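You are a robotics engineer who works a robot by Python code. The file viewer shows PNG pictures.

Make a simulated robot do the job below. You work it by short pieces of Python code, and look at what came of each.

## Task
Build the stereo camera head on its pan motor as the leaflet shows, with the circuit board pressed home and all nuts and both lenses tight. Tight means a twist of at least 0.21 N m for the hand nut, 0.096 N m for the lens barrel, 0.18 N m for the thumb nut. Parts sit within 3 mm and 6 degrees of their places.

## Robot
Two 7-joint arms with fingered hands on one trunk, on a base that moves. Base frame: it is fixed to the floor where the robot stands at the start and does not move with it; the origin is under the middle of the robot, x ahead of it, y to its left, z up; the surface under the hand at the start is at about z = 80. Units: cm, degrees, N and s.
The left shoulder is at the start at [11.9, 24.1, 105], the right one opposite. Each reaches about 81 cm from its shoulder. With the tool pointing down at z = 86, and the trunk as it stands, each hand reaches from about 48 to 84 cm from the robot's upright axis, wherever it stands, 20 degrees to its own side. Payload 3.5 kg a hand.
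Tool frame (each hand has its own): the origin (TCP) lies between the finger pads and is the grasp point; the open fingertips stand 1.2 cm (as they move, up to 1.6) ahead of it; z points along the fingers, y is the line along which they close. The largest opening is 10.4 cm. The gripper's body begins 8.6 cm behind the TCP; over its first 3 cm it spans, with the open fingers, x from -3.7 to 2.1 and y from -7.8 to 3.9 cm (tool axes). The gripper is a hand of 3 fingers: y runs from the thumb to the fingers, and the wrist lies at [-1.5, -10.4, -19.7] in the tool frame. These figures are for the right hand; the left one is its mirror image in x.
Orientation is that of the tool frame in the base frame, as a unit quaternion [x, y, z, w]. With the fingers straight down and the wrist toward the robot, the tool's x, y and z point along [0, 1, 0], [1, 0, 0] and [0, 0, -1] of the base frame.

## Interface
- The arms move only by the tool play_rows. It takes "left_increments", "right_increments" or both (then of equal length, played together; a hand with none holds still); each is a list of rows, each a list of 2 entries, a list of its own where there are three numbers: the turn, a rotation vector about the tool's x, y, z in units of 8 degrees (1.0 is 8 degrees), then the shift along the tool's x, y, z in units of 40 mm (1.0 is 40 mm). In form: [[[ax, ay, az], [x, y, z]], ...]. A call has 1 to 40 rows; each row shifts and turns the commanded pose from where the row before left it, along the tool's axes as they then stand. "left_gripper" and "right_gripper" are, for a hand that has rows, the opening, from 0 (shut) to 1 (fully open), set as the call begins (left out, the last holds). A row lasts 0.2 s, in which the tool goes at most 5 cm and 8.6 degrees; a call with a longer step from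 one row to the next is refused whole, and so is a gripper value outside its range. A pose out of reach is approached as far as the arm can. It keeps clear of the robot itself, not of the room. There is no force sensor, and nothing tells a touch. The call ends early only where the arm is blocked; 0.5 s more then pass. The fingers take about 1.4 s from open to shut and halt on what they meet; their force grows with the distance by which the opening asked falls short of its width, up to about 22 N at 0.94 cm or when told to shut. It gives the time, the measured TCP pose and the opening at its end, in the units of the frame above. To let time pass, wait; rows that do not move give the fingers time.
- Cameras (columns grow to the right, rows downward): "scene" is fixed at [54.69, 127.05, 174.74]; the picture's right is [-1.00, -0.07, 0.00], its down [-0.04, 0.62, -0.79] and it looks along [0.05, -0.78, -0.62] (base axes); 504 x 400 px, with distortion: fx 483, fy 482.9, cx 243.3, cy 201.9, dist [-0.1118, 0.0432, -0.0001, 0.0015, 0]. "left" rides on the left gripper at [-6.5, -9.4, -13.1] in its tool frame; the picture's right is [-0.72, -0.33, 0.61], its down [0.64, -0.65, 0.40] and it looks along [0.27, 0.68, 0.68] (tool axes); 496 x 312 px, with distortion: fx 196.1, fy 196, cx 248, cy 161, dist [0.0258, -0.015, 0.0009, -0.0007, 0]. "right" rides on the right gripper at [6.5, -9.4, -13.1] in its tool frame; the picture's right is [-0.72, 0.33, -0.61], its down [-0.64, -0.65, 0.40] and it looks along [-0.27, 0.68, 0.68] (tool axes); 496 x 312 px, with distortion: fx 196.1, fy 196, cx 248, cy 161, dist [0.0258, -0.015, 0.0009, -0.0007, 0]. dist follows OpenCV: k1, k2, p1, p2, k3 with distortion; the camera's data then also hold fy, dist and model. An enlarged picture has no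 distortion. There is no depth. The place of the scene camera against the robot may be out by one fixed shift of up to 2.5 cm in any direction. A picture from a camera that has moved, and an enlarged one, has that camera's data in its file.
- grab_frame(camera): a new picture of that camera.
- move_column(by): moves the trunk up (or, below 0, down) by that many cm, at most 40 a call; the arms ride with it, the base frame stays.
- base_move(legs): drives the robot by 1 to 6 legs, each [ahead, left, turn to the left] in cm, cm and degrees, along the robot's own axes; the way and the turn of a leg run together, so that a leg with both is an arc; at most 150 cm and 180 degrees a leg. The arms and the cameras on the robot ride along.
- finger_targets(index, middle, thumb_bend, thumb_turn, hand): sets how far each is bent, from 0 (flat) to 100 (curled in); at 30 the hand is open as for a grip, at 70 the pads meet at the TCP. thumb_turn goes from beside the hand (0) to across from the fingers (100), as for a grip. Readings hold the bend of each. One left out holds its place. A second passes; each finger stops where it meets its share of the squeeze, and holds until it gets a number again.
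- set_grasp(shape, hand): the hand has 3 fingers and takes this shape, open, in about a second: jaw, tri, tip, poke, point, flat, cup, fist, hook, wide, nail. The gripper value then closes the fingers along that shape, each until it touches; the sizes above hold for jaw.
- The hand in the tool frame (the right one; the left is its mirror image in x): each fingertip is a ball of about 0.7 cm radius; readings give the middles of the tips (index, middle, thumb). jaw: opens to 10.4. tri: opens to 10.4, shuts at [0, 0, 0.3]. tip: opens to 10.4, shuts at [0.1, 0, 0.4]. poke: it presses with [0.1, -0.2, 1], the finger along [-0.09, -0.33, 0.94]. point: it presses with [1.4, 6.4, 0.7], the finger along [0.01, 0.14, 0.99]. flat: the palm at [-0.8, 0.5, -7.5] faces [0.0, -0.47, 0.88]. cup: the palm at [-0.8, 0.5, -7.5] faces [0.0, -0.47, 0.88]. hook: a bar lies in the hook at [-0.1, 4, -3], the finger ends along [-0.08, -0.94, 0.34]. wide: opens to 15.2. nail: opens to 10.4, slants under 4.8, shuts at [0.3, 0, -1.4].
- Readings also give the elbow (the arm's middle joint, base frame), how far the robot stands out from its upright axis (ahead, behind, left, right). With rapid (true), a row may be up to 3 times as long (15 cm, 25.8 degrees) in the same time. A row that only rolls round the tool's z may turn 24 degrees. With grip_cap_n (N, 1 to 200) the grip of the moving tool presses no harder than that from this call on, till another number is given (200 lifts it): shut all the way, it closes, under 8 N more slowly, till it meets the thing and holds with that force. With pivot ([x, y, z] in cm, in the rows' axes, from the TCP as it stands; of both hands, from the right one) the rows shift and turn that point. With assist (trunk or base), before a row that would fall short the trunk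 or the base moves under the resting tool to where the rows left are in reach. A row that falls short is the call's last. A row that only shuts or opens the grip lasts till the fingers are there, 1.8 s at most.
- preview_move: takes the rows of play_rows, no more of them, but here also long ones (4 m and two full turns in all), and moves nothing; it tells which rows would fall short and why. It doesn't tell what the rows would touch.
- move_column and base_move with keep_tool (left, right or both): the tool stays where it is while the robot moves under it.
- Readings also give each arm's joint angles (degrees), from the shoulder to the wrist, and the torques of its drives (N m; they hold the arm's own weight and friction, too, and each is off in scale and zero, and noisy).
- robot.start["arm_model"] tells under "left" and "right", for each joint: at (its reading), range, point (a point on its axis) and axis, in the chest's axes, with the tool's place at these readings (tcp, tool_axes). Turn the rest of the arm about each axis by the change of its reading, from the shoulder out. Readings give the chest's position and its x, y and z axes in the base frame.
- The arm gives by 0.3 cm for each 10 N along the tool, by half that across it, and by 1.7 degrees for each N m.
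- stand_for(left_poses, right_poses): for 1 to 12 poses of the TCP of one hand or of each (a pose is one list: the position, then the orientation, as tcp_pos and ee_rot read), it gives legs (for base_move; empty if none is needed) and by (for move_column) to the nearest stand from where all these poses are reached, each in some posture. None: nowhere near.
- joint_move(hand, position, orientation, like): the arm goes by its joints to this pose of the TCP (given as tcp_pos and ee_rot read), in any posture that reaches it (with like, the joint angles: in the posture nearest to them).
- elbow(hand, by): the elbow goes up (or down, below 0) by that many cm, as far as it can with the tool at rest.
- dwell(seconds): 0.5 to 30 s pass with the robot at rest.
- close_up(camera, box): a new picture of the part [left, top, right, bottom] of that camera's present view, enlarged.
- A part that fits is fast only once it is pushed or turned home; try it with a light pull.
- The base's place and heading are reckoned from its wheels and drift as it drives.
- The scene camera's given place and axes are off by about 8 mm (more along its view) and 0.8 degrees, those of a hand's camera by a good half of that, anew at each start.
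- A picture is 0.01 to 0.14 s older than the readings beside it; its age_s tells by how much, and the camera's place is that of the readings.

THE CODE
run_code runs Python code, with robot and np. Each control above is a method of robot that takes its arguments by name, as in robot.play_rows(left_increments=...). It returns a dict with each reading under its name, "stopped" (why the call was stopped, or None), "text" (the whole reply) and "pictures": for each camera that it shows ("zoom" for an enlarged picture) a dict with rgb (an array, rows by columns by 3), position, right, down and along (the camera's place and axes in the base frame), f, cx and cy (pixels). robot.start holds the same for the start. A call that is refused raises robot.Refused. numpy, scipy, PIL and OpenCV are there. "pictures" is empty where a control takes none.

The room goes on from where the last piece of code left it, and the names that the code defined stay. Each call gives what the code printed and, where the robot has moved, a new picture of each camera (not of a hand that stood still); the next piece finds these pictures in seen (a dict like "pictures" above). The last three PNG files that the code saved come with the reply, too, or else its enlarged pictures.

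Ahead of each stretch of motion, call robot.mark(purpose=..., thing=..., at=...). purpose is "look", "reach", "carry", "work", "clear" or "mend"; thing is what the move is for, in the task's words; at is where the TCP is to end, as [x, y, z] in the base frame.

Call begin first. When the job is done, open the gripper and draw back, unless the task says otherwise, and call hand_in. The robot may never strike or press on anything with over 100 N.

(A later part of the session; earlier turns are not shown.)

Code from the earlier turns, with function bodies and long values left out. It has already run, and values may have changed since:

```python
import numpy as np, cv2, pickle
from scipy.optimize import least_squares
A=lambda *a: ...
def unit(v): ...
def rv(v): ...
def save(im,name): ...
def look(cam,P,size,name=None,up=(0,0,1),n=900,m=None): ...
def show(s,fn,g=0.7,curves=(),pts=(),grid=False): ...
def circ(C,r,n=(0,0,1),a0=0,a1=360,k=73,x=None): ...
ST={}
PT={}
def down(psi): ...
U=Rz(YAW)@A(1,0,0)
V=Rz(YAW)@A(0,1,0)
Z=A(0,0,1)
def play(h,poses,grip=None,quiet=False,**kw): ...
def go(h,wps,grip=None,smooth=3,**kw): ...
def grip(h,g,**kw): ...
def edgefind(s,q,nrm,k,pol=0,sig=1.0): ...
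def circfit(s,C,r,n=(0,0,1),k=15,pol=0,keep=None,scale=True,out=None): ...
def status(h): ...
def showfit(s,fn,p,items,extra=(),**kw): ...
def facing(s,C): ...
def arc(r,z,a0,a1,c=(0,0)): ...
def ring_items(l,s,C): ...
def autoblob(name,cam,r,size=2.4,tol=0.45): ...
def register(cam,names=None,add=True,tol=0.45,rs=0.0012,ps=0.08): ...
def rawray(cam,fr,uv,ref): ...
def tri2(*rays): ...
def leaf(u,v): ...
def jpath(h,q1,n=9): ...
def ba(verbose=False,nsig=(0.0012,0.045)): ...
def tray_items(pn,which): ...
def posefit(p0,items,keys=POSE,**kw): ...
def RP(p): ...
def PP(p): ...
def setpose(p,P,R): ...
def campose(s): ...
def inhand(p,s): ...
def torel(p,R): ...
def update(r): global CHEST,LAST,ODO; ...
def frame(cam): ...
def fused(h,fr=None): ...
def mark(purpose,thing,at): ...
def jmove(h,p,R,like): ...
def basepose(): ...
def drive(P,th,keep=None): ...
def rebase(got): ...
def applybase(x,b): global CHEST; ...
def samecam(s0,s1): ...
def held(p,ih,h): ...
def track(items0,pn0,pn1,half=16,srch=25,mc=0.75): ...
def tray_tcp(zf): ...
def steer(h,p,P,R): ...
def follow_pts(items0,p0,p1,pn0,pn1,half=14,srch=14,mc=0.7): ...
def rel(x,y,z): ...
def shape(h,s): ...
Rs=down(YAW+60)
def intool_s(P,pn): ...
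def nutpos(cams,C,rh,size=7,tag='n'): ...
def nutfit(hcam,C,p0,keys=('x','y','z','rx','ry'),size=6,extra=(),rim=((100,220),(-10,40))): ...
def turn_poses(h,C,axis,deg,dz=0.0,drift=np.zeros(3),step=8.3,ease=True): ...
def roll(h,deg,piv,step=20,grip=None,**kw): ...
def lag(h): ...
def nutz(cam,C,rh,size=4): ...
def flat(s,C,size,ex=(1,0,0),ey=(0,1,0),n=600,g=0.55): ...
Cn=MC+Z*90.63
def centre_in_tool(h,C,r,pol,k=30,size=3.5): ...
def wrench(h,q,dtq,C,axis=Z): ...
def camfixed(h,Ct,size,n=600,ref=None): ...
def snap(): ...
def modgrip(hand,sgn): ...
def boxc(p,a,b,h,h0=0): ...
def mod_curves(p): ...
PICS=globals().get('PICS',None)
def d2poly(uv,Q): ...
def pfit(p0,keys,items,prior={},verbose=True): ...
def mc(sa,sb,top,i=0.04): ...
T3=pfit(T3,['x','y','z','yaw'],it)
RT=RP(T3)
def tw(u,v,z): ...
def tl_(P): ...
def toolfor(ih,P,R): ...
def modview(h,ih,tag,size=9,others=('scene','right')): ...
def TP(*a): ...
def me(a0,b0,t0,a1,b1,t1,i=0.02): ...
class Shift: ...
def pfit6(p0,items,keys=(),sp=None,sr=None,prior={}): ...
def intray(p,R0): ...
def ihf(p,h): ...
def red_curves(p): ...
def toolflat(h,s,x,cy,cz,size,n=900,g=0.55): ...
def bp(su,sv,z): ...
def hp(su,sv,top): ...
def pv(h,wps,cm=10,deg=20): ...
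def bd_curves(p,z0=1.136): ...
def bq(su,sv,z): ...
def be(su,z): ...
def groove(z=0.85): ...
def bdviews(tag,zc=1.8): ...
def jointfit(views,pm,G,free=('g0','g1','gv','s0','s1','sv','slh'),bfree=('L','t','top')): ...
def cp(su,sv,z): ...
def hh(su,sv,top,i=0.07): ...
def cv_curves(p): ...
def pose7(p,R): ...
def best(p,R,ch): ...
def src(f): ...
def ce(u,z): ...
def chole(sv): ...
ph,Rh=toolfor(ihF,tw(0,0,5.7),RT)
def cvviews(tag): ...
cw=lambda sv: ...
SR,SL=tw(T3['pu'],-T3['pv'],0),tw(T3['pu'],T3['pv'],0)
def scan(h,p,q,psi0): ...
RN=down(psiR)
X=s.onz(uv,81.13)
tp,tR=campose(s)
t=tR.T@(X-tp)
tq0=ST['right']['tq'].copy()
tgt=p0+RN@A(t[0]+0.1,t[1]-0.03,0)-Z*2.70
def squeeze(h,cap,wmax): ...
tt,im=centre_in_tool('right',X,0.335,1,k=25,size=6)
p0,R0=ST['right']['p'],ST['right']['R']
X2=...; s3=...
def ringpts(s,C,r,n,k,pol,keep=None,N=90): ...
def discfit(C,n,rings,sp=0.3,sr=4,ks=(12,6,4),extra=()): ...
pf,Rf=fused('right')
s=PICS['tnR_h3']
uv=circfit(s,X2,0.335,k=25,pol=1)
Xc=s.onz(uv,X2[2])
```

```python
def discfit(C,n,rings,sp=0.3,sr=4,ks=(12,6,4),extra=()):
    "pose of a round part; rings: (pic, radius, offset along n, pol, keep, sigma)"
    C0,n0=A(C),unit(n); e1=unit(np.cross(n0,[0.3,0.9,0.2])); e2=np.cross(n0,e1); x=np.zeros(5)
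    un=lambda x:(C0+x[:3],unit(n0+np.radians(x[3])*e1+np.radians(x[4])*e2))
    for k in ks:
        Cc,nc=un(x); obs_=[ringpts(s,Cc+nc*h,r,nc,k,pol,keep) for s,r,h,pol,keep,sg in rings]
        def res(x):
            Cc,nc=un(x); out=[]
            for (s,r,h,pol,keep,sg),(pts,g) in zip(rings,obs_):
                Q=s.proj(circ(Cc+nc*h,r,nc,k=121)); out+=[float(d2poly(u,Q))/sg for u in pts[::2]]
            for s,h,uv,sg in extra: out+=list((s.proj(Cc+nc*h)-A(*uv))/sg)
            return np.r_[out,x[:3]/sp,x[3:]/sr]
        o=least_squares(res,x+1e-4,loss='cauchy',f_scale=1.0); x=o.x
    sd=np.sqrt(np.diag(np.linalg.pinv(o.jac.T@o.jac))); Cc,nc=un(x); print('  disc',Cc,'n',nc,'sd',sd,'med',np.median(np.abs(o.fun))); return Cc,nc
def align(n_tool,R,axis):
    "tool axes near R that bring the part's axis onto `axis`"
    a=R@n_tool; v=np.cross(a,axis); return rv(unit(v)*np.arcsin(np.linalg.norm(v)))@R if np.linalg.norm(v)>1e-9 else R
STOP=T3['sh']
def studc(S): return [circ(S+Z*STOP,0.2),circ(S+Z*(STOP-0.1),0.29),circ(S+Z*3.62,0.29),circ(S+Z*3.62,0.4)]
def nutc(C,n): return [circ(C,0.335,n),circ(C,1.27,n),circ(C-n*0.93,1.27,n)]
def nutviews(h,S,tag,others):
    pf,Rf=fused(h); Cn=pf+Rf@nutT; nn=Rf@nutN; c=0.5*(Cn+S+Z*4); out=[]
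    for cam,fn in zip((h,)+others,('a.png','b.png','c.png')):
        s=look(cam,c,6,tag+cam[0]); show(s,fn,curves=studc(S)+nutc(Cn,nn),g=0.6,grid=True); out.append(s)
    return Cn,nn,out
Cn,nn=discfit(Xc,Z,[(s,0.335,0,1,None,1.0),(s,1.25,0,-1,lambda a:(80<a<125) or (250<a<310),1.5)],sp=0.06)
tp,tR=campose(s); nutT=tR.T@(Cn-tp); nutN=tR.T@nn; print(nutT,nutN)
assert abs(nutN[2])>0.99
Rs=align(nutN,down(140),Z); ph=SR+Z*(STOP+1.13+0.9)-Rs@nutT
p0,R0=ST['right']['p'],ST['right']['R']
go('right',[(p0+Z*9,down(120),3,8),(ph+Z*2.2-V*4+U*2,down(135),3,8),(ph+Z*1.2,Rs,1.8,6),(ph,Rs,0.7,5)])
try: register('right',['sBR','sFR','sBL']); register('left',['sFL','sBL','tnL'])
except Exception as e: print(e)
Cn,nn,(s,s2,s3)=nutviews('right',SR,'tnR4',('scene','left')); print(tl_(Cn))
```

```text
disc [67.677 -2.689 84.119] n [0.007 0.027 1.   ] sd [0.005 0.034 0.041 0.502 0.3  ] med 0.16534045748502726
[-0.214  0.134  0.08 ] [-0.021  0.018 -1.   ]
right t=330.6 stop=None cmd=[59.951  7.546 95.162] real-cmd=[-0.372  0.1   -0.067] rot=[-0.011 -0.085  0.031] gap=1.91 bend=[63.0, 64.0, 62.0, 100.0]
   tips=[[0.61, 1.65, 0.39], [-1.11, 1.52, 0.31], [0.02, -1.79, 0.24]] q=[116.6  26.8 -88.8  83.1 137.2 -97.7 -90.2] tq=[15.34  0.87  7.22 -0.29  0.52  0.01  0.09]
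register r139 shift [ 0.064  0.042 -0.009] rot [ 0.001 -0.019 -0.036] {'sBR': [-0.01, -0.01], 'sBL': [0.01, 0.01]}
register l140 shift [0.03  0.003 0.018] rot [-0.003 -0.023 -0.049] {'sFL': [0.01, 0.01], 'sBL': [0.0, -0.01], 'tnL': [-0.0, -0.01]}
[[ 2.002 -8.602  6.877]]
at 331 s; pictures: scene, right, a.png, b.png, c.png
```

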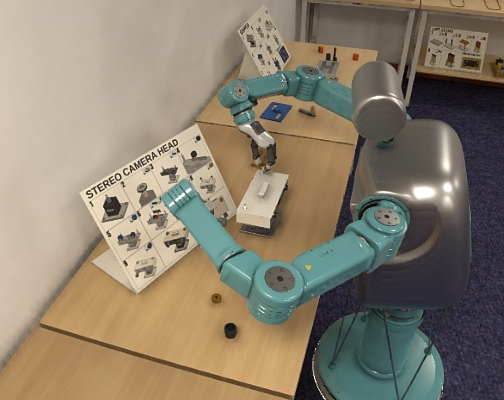

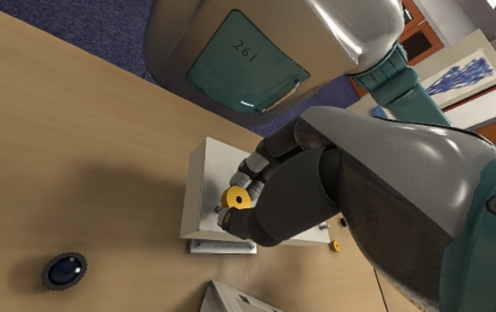

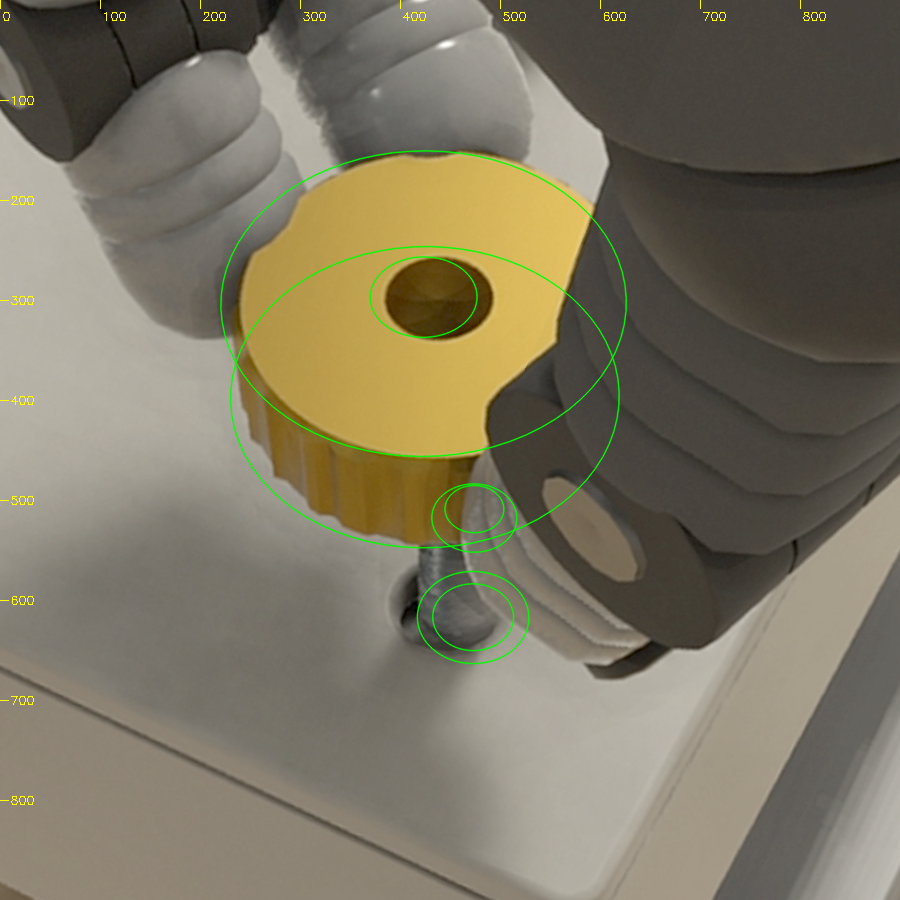

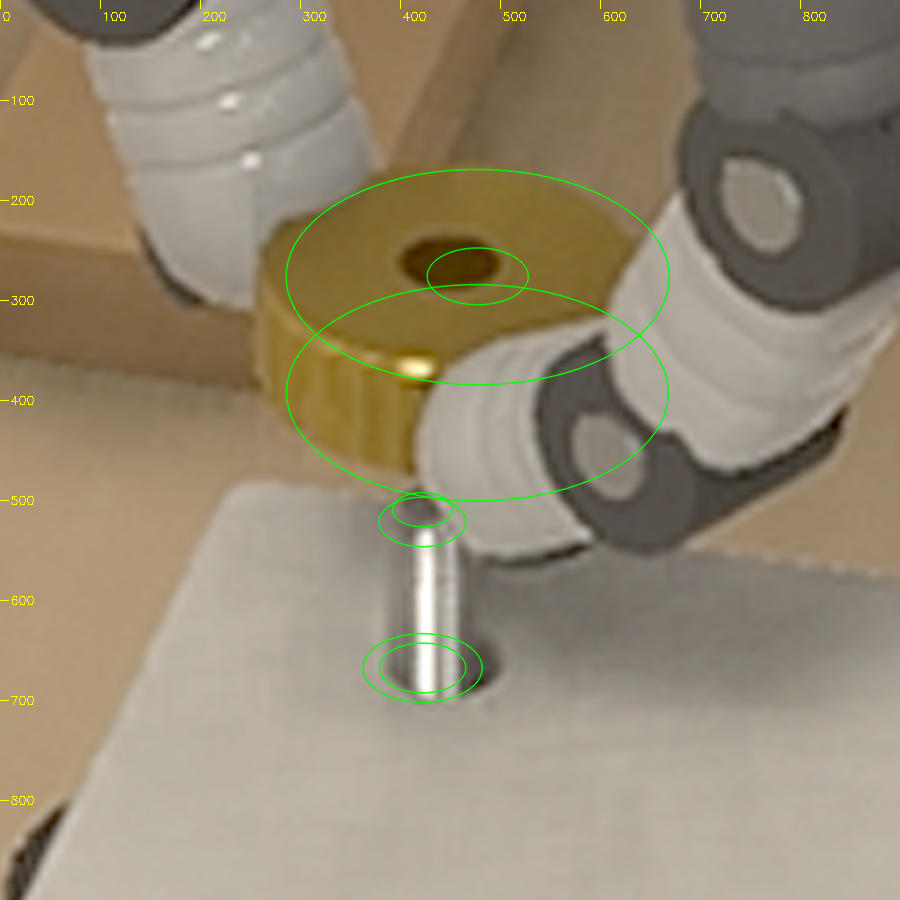

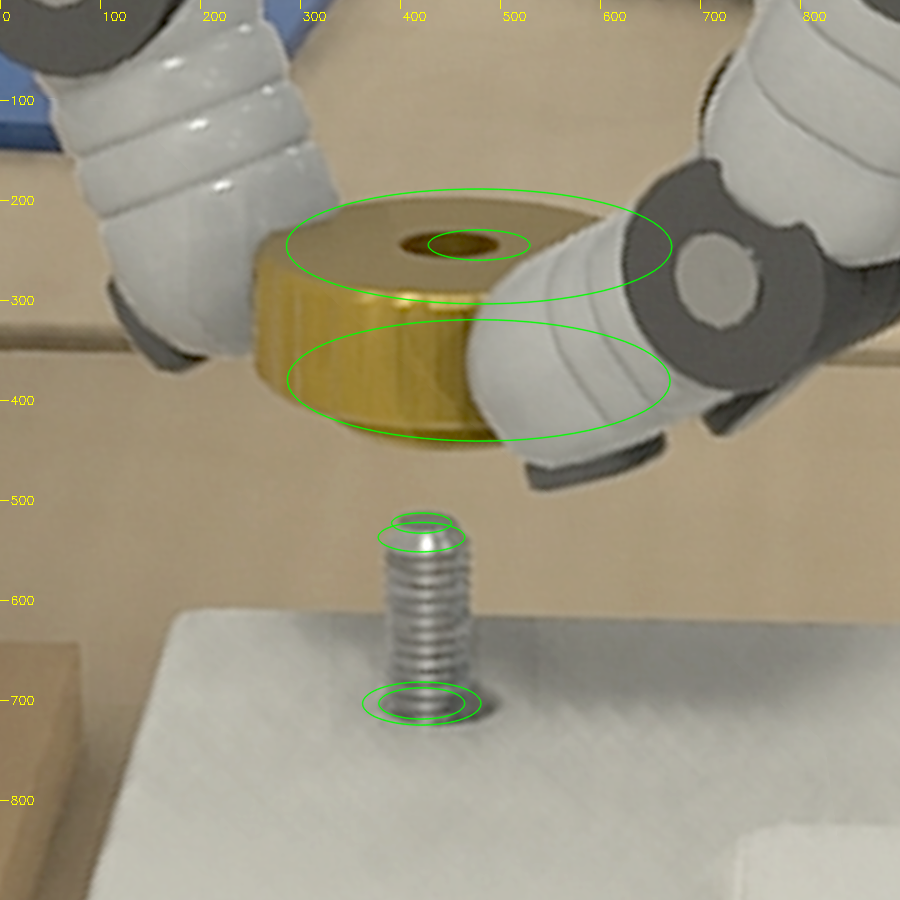

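```python
class Off:
    "a picture shifted so that a known point lies where it is seen"
    def __init__(o,s,P,uv):
        o.s=s; o.rgb=s.rgb; o.cam=s.cam; p,d=s.ray(A(*uv)); P=A(P); X=p+d*np.dot(P-p,d)/np.dot(d,d); o.t=X-P
    def proj(o,P): return o.s.proj(A(P)+o.t)
    def ray(o,uv): p,d=o.s.ray(uv); return p-o.t,d
oR=Off(s,SR+Z*3.62,(459,612)); oS=Off(s2,SR+Z*STOP,(425,507)); oL=Off(s3,SR+Z*STOP,(428,522)); print(oR.t,oS.t,oL.t)
uvs=[circfit(o,Cn+A(0.18,-0.05,0.03),0.335,k=22,pol=1) for o in (oR,oS,oL)]; print(uvs)
def tri_o(os_,uvs):
    M=np.zeros((3,3)); b=np.zeros(3); R=[]
    for o,uv in zip(os_,uvs):
        p,d=o.ray(A(*uv)); d=unit(d); N=np.eye(3)-np.outer(d,d); M+=N; b+=N@p; R.append((N,p))
    X=np.linalg.solve(M,b); return X,[round(float(np.linalg.norm(N@(X-p))),3) for N,p in R]
X,e=tri_o((oR,oS,oL),uvs); print(X-SR,e)
Cn2,nn2=discfit(X,Z,[(oR,0.335,0,1,None,1.0),(oR,1.25,0,-1,lambda a:(80<a<130),1.5),(oS,0.335,0,1,None,2.5),(oL,0.335,0,1,None,1.5),(oL,1.25,0,1,lambda a:(200<a<335),1.5)],sp=0.1,ks=(8,5,4))
print((Cn2-SR)@RT,nn2@RT)
show(s3,'c.png',curves=[c+oL.t for c in nutc(Cn2,nn2)],g=0.6); show(s,'a.png',curves=[c+oR.t for c in nutc(Cn2,nn2)],g=0.6)
```

```text
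[-0.1   -0.003  0.016] [-0.02  -0.009  0.012] [-0.048  0.006  0.002]
[array([438.658, 297.683]), array([449.459, 262.421]), array([447.582, 244.459])]
[-0.149  0.059  6.905] [0.017, 0.029, 0.04]
  disc [59.821  7.886 95.037] n [-0.009 -0.046  0.999] sd [0.002 0.002 0.002 0.436 0.273] med 0.6900428927711993
[-0.18   0.051  6.893] [ 0.001 -0.047  0.999]
at 331 s; pictures: c.png, a.png
```

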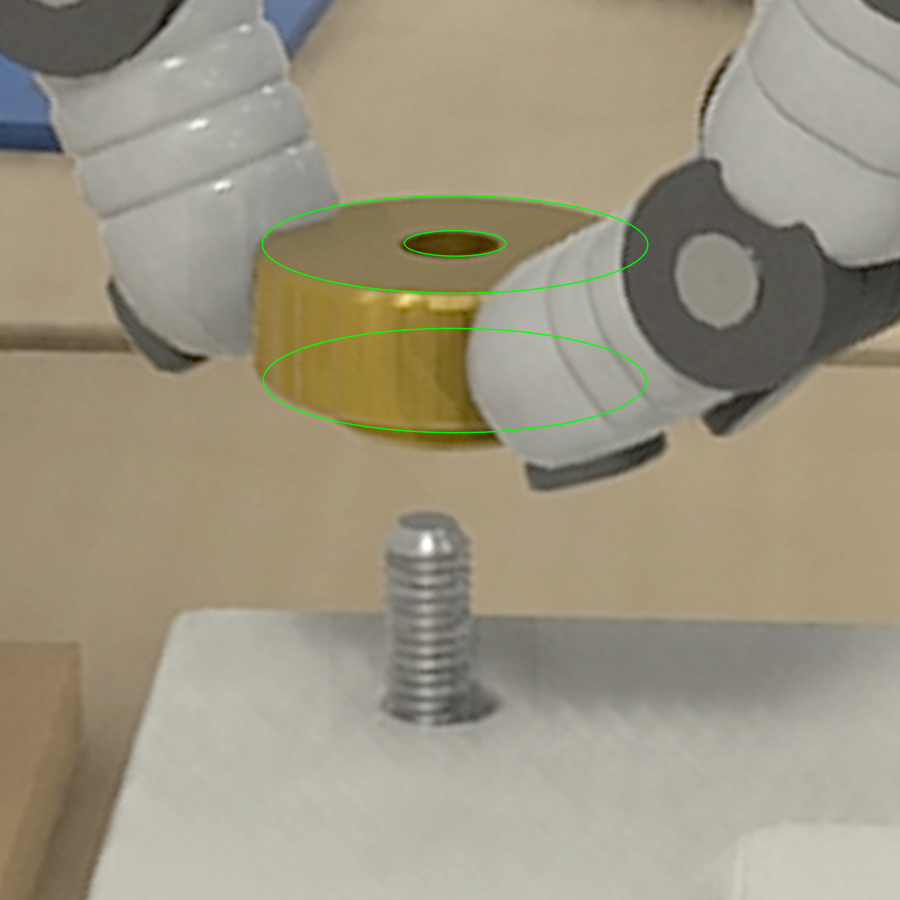

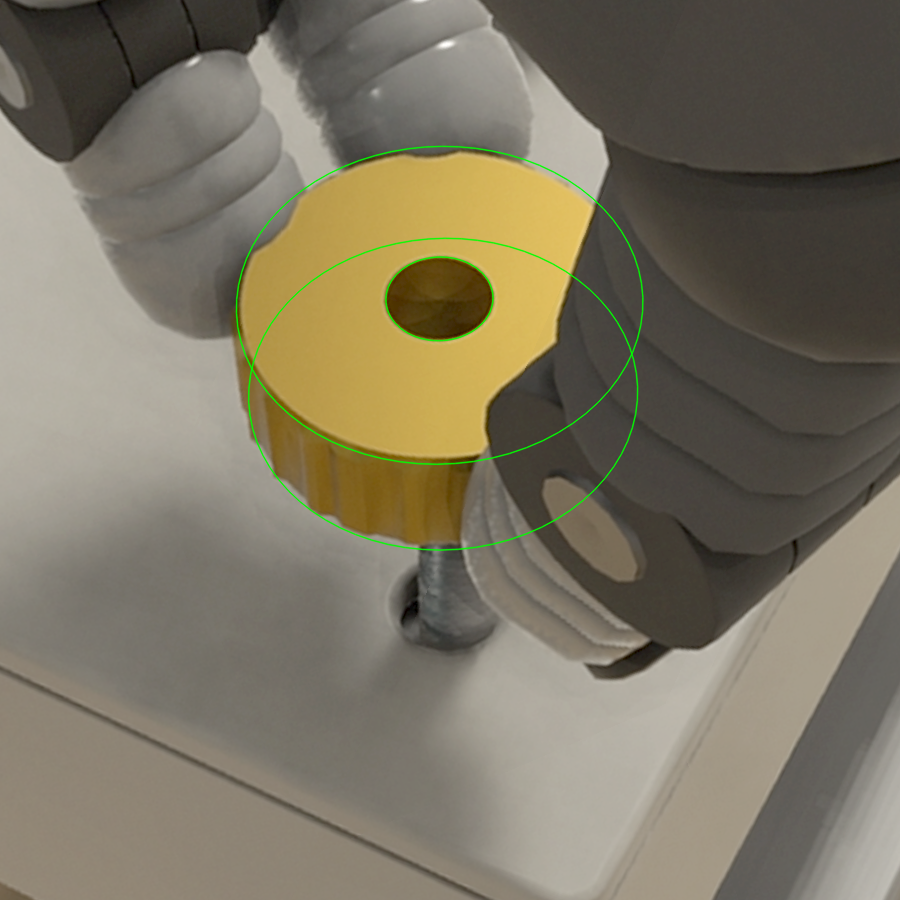

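```python
def setnut(h,C,n):
    global nutT,nutN
    pf,Rf=fused(h); nutT=Rf.T@(C-pf); nutN=Rf.T@n
def nutsteer(h,target,axis=Z,w=1.0):
    pf,Rf=fused(h); C=pf+Rf@nutT; n=Rf@nutN; v=np.cross(n,axis); D=rv(w*unit(v)*np.arcsin(np.linalg.norm(v)))
    return target+D@(ST[h]['p']-C),D@ST[h]['R']
setnut('right',0.5*(X+Cn2),nn2); print(nutT,nutN)
pa,Ra=nutsteer('right',SR+Z*(STOP+1.13+0.22),w=0.85)
go('right',[(pa,Ra,0.2,1)])
try: register('right',['sBR','sFR','sBL']); register('left',['sFL','sBL','tnL'])
except Exception as e: print(e)
Cn,nn,(s,s2,s3)=nutviews('right',SR,'tnR5',('scene','left')); print((Cn-SR)@RT)
```

```text
[-0.333 -0.047  0.058] [ 0.02  -0.006 -1.   ]
right t=332.1 stop=None cmd=[60.109  7.477 94.54 ] real-cmd=[-0.276  0.025 -0.017] rot=[-0.195  0.271  0.324] gap=1.91 bend=[63.0, 64.0, 62.0, 100.0]
   tips=[[0.61, 1.65, 0.39], [-1.11, 1.52, 0.31], [0.02, -1.79, 0.24]] q=[116.6  25.4 -89.7  82.  136.2 -98.9 -89.7] tq=[15.3   0.36  7.2  -0.3   0.52 -0.01  0.05]
register r141 shift [-0.013  0.039  0.02 ] rot [0.017 0.005 0.002] {'sBR': [-0.0, -0.0]}
register l142 shift [0.022 0.007 0.018] rot [-0.002 -0.019 -0.047] {'sFL': [0.01, 0.01], 'sBL': [0.0, -0.01], 'tnL': [-0.0, -0.01]}
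[ 0.107 -0.05   6.314]
at 332 s; pictures: scene, right, a.png, b.png, c.png
```

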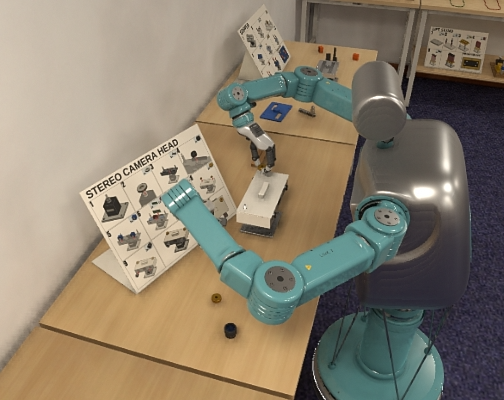

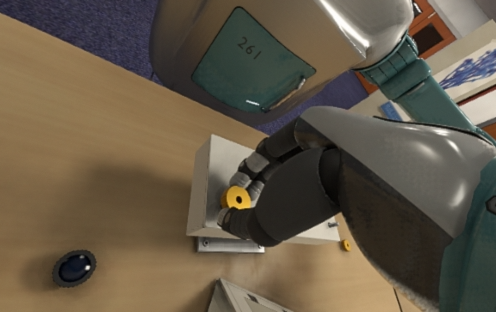

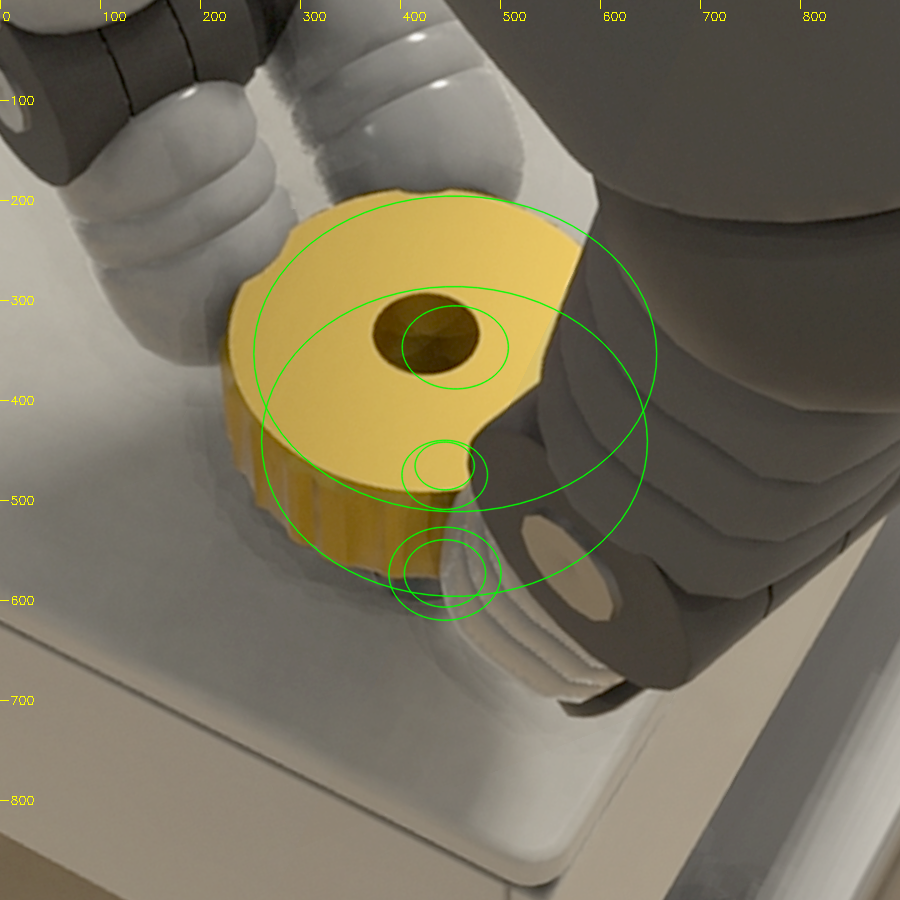

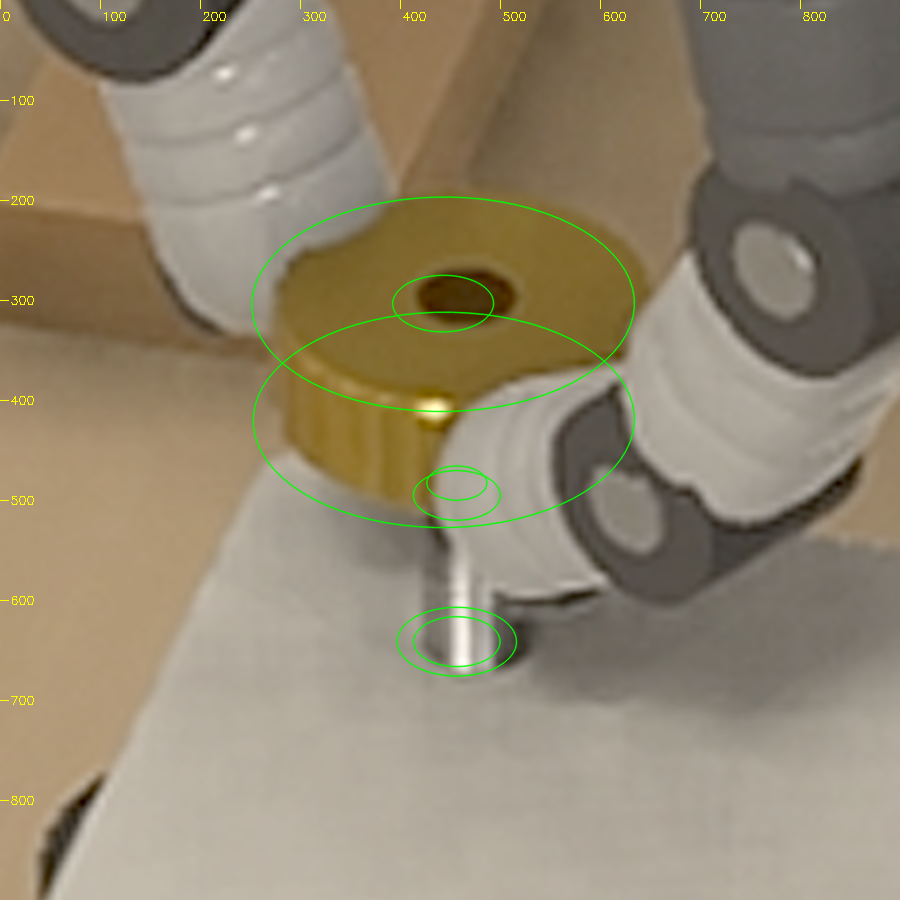

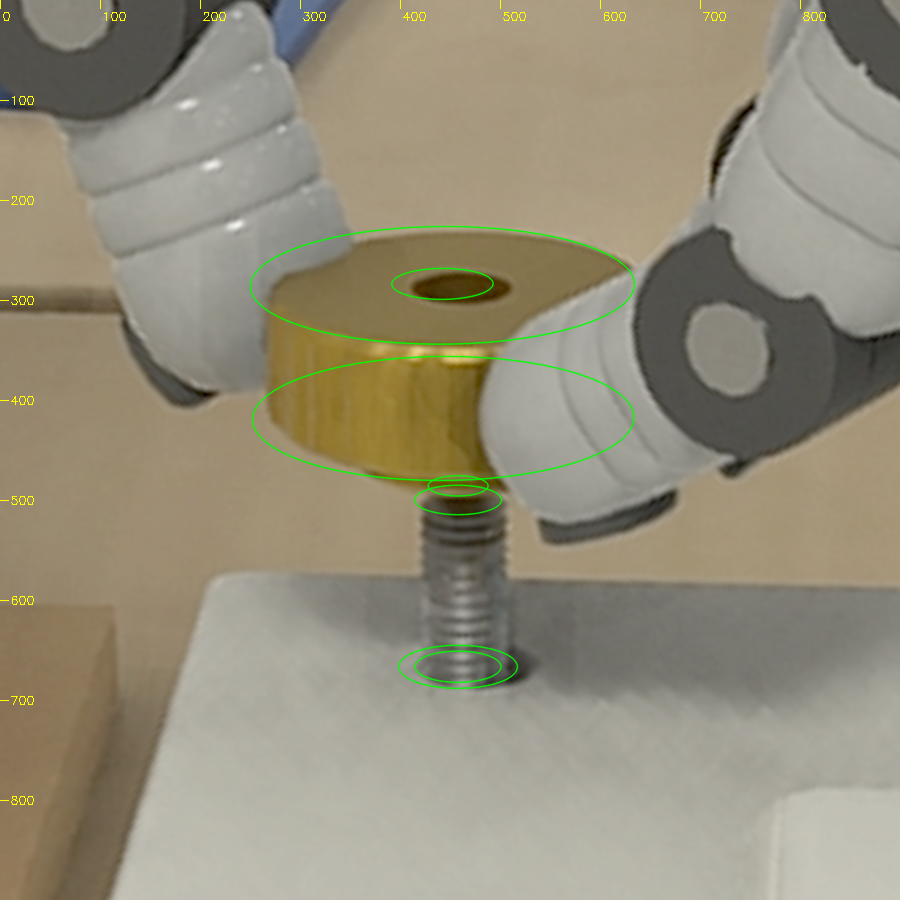

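```python
for f in [go,play,grip,squeeze,roll,turn_poses,wrench,lag,fused,status,steer,nutsteer,nutviews,setnut,Off,tri_o,look,show,mark]:
    try:
        print(src(f))
    except Exception as e:
        print(f,e)
status('right')
```

```text
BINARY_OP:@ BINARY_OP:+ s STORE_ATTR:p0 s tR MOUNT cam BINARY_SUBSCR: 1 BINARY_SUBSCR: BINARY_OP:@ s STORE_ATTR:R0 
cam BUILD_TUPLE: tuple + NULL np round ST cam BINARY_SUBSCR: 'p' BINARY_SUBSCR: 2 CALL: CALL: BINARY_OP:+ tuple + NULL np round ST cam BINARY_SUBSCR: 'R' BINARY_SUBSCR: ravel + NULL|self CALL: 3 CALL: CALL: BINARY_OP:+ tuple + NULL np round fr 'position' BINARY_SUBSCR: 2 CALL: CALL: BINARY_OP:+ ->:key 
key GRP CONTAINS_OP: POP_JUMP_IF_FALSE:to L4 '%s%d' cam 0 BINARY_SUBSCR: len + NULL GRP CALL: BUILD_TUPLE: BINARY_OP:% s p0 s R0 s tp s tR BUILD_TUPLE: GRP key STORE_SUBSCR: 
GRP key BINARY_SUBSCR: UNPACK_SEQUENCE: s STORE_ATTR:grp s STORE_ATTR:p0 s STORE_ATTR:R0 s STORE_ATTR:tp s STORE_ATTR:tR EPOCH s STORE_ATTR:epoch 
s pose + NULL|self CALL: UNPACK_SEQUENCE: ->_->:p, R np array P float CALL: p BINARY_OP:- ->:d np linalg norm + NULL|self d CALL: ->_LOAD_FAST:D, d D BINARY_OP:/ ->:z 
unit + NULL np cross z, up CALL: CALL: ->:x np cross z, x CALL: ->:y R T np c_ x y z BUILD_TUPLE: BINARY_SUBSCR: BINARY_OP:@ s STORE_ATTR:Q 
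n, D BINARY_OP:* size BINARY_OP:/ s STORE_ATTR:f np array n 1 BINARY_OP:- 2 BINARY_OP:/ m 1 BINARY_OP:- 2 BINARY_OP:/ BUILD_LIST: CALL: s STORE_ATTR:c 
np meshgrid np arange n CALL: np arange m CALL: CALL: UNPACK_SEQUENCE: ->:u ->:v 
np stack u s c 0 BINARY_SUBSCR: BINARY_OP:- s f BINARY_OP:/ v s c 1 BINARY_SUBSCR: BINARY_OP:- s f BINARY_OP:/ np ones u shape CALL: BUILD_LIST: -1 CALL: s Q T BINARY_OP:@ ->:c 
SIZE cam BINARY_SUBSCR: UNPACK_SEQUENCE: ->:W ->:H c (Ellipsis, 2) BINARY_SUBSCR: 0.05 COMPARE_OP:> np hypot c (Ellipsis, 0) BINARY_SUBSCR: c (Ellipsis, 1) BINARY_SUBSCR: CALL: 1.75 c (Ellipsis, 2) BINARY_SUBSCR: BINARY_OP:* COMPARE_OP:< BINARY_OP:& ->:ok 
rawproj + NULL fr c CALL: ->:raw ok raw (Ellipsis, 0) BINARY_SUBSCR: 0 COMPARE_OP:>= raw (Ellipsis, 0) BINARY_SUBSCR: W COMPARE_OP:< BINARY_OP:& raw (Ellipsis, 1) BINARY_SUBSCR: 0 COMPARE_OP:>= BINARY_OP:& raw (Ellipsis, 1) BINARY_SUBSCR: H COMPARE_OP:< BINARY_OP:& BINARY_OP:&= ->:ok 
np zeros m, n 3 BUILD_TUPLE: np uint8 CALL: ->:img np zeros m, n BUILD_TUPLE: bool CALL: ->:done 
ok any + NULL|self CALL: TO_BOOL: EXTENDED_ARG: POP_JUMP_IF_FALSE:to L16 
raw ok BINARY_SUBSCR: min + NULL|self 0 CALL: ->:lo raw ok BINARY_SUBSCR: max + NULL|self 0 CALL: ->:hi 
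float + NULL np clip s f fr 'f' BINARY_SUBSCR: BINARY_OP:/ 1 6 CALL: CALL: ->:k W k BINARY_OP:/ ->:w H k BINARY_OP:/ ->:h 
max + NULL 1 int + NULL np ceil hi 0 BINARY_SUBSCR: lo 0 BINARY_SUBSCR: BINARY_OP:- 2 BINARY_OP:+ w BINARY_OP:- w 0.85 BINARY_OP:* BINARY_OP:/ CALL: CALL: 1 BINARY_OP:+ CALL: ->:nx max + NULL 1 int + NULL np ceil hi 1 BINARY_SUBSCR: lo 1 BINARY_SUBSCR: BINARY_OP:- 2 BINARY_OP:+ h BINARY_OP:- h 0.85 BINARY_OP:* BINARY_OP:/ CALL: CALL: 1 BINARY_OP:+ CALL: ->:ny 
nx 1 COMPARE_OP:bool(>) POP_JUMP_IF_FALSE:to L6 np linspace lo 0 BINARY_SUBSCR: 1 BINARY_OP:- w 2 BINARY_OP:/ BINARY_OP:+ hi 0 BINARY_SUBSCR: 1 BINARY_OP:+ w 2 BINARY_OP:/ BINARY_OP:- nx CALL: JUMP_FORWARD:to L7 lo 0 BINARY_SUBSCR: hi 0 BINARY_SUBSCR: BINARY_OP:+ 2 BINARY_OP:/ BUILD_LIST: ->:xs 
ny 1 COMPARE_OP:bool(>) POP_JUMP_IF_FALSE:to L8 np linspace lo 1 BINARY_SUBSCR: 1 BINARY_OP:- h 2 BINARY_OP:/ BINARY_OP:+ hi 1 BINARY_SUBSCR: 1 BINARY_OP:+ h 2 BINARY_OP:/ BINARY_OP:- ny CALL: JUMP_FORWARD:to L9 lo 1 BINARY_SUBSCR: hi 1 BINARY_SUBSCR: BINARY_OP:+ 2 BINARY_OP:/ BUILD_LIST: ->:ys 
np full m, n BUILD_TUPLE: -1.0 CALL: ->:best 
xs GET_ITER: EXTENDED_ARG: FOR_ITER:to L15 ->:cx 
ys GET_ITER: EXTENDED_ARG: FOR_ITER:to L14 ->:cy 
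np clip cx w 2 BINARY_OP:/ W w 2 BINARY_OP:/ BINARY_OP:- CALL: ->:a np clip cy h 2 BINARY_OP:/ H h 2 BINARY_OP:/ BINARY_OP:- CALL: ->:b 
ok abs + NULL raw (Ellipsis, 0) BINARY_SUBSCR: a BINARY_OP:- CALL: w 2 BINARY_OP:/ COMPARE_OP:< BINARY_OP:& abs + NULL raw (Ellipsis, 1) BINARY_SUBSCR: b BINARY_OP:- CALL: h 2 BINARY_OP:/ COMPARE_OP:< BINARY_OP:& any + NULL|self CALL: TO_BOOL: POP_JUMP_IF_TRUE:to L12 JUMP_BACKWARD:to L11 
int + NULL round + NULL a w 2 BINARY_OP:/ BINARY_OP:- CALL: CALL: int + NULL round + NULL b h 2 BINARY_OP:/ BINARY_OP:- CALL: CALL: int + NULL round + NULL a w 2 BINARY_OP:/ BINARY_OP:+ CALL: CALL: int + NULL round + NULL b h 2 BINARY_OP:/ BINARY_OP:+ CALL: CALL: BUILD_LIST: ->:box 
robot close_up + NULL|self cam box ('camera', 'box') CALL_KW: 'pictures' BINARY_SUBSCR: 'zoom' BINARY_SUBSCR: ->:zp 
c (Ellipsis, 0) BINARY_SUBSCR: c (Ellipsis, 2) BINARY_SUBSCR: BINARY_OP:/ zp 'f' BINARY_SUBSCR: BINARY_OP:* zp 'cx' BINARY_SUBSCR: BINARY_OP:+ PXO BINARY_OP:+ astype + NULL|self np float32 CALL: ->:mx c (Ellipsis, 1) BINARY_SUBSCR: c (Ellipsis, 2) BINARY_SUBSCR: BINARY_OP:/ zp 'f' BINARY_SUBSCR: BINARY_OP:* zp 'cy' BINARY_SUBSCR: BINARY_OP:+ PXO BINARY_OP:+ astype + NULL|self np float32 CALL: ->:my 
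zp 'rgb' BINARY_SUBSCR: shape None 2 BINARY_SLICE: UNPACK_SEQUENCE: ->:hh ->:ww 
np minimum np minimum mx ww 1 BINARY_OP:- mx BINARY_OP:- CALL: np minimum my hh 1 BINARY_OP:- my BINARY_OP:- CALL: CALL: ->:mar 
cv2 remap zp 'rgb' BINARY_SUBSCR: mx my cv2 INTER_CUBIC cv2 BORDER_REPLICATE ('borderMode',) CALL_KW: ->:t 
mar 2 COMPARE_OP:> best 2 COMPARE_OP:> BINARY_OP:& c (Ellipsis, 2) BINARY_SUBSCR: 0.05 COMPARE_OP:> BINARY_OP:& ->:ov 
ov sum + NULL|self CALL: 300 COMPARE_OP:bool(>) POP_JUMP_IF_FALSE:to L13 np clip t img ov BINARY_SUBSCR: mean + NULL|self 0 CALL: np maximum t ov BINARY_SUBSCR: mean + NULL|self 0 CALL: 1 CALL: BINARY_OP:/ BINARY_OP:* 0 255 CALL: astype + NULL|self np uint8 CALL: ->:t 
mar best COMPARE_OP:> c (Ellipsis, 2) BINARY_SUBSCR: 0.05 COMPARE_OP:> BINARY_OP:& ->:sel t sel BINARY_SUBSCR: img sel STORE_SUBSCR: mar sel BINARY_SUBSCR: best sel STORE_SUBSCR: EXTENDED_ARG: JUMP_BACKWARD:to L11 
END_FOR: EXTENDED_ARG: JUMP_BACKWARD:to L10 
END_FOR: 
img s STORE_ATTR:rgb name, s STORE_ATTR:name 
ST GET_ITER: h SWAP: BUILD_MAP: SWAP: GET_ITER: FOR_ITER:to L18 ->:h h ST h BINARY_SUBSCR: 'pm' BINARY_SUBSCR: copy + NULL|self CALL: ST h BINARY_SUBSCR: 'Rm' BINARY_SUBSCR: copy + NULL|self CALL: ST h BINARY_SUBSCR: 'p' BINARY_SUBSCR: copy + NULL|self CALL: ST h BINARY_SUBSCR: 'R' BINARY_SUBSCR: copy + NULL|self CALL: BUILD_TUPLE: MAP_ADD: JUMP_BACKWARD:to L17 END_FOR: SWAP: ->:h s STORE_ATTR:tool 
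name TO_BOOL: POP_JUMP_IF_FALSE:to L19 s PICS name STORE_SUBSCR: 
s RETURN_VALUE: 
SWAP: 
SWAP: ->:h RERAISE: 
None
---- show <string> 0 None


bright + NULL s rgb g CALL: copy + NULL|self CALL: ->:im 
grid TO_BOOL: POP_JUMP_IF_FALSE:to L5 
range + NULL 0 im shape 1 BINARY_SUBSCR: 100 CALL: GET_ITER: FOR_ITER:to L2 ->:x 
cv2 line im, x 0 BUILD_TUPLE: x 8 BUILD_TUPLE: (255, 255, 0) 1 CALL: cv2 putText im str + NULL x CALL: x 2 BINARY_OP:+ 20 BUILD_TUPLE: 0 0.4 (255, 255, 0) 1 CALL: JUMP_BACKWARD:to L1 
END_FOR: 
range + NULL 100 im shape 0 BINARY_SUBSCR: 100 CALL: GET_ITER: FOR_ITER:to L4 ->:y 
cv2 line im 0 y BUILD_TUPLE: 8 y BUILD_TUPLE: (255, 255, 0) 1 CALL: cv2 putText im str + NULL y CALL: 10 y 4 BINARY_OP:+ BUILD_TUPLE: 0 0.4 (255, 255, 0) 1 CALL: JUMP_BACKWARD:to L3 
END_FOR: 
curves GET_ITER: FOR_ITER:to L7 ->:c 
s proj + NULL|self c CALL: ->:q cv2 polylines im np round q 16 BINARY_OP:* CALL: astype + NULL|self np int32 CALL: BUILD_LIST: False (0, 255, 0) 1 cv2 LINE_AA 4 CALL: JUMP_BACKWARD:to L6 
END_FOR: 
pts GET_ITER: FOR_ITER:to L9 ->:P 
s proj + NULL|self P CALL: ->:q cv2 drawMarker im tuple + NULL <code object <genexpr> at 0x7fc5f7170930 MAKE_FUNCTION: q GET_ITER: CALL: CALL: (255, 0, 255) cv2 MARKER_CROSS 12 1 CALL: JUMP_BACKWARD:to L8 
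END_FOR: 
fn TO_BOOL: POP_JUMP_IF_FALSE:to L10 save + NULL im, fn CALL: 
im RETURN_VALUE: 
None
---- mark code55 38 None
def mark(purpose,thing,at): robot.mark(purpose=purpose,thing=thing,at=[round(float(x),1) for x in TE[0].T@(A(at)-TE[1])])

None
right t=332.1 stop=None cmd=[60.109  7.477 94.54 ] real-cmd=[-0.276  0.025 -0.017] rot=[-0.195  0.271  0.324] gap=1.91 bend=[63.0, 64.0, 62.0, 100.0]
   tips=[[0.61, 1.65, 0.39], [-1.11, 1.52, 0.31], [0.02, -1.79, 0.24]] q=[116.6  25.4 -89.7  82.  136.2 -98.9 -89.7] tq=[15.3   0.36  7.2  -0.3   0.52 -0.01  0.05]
at 332 s; pictures: none, as the robot has not moved
```

```python
import inspect,io,contextlib
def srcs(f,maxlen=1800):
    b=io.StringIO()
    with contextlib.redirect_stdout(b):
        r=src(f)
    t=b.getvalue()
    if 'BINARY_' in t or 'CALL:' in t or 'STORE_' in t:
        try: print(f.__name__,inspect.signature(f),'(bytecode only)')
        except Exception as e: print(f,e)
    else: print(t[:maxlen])
for f in [go,play,grip,squeeze,roll,turn_poses,wrench,lag,fused,steer,nutsteer,nutviews,setnut,Off,tri_o]:
    srcs(f)
```

```text
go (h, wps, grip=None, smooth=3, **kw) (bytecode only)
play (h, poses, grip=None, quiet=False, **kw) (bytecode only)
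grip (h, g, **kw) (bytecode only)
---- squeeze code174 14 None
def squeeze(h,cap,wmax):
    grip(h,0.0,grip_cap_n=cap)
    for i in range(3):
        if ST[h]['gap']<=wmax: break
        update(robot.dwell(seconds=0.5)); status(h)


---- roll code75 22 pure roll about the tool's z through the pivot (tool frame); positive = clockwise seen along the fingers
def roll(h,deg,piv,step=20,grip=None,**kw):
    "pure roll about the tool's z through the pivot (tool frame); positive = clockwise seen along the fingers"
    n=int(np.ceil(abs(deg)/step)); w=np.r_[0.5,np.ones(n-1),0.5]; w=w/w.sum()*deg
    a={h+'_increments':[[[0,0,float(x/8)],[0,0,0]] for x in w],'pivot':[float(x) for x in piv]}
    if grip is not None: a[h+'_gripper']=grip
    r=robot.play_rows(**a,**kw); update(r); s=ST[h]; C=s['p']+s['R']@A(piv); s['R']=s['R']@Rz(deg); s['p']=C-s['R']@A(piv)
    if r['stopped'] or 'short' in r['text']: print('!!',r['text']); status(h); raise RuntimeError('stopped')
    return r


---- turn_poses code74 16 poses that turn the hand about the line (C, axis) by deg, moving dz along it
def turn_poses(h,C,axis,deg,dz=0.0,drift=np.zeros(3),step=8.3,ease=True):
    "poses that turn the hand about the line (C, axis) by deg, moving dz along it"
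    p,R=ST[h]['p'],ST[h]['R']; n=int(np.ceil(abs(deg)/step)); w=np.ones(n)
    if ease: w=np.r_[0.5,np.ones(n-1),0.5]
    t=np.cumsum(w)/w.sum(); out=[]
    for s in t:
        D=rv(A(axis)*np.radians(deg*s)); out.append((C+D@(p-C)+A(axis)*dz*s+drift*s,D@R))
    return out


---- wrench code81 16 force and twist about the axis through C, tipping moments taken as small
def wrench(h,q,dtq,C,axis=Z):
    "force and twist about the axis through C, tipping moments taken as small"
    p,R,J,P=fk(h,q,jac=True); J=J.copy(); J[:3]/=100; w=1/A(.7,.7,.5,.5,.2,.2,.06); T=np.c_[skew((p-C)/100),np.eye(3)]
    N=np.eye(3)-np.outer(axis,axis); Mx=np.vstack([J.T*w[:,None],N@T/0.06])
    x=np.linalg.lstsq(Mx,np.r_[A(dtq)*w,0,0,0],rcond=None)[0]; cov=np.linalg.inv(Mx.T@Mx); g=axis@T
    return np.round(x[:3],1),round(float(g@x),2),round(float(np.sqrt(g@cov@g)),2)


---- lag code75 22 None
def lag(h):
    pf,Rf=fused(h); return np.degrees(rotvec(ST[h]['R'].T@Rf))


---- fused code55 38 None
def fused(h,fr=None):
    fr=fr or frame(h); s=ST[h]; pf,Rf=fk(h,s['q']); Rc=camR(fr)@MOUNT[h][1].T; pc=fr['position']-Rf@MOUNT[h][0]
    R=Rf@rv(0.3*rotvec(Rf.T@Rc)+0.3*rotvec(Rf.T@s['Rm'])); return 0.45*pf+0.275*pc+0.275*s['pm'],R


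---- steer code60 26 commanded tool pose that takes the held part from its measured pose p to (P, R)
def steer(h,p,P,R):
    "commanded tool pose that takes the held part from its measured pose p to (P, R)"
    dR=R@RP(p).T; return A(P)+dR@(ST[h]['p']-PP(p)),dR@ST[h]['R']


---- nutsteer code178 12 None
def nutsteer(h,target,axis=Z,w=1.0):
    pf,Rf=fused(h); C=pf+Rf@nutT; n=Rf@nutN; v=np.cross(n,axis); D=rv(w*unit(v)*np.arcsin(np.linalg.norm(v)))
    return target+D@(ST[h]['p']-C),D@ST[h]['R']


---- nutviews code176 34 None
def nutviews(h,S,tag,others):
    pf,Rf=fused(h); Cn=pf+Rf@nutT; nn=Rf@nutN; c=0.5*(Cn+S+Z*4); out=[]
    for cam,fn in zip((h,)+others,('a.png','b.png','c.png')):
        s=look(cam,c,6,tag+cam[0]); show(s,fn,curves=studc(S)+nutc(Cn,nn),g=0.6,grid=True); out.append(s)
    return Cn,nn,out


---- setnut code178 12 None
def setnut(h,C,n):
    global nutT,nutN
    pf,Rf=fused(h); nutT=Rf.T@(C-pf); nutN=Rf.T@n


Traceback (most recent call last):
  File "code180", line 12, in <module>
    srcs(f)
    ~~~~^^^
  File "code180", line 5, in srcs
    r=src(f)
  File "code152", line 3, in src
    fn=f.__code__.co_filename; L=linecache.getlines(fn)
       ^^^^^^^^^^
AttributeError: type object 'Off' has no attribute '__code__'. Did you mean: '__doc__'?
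at 332 s; pictures: none, as the robot has not moved
```

```python
for f in [tri_o,centre_in_tool,nutz,discfit,circfit,nutc,studc,Off.__init__,Shift.__init__]:
    try: srcs(f)
    except Exception as e: print(f,e)
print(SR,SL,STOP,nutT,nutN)
Cn,nn,out=nutviews('right',SR,'tnR6',('scene','left'))
print(Cn,tl_(Cn)-tl_(SR),nn)
```

```text
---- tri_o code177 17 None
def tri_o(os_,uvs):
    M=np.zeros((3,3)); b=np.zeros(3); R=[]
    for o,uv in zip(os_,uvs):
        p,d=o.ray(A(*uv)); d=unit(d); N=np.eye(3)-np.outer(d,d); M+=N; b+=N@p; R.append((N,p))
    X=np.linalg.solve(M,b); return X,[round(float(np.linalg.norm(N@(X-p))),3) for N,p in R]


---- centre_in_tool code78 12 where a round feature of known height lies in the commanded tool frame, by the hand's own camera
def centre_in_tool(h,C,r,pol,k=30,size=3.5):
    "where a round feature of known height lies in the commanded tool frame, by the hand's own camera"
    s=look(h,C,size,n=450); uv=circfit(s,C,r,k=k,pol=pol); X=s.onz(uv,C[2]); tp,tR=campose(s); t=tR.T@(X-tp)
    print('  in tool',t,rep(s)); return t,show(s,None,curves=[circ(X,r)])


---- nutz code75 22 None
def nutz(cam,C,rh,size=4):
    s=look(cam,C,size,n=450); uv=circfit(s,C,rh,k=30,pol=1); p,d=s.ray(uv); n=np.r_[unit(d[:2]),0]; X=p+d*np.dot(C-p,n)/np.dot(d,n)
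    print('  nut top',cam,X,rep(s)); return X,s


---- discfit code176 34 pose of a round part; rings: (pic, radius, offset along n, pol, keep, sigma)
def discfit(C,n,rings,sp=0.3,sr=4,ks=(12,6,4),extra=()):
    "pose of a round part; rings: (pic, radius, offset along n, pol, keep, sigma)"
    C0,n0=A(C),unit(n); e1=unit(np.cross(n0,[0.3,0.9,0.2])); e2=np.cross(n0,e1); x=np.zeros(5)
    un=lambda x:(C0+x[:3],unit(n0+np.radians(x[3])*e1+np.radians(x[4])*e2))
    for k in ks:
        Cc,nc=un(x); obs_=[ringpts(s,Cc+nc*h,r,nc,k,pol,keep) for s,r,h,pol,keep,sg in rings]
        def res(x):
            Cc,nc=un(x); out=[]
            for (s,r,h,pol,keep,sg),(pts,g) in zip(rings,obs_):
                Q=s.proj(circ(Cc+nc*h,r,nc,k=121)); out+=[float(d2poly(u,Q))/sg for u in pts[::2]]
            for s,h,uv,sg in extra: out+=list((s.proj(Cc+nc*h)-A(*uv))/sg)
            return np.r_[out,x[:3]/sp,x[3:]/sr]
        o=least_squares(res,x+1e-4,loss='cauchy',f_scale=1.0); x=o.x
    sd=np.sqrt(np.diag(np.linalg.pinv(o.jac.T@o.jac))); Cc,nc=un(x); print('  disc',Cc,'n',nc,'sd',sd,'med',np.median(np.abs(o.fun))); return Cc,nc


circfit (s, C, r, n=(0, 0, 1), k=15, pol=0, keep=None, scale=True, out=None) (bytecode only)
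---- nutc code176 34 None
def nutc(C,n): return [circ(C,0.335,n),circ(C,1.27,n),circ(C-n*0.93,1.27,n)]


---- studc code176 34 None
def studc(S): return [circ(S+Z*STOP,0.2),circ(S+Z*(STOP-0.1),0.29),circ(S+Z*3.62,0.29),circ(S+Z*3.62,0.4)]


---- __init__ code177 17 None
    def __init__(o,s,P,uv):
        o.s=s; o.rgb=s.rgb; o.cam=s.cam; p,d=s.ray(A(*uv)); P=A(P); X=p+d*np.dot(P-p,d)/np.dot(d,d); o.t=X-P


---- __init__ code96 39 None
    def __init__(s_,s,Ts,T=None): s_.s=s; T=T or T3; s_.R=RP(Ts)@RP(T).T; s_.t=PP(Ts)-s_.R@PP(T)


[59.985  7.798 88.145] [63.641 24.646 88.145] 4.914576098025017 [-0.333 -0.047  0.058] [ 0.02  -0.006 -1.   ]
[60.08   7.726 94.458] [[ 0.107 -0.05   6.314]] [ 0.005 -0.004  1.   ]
at 332 s; pictures: a.png, b.png, c.png
```

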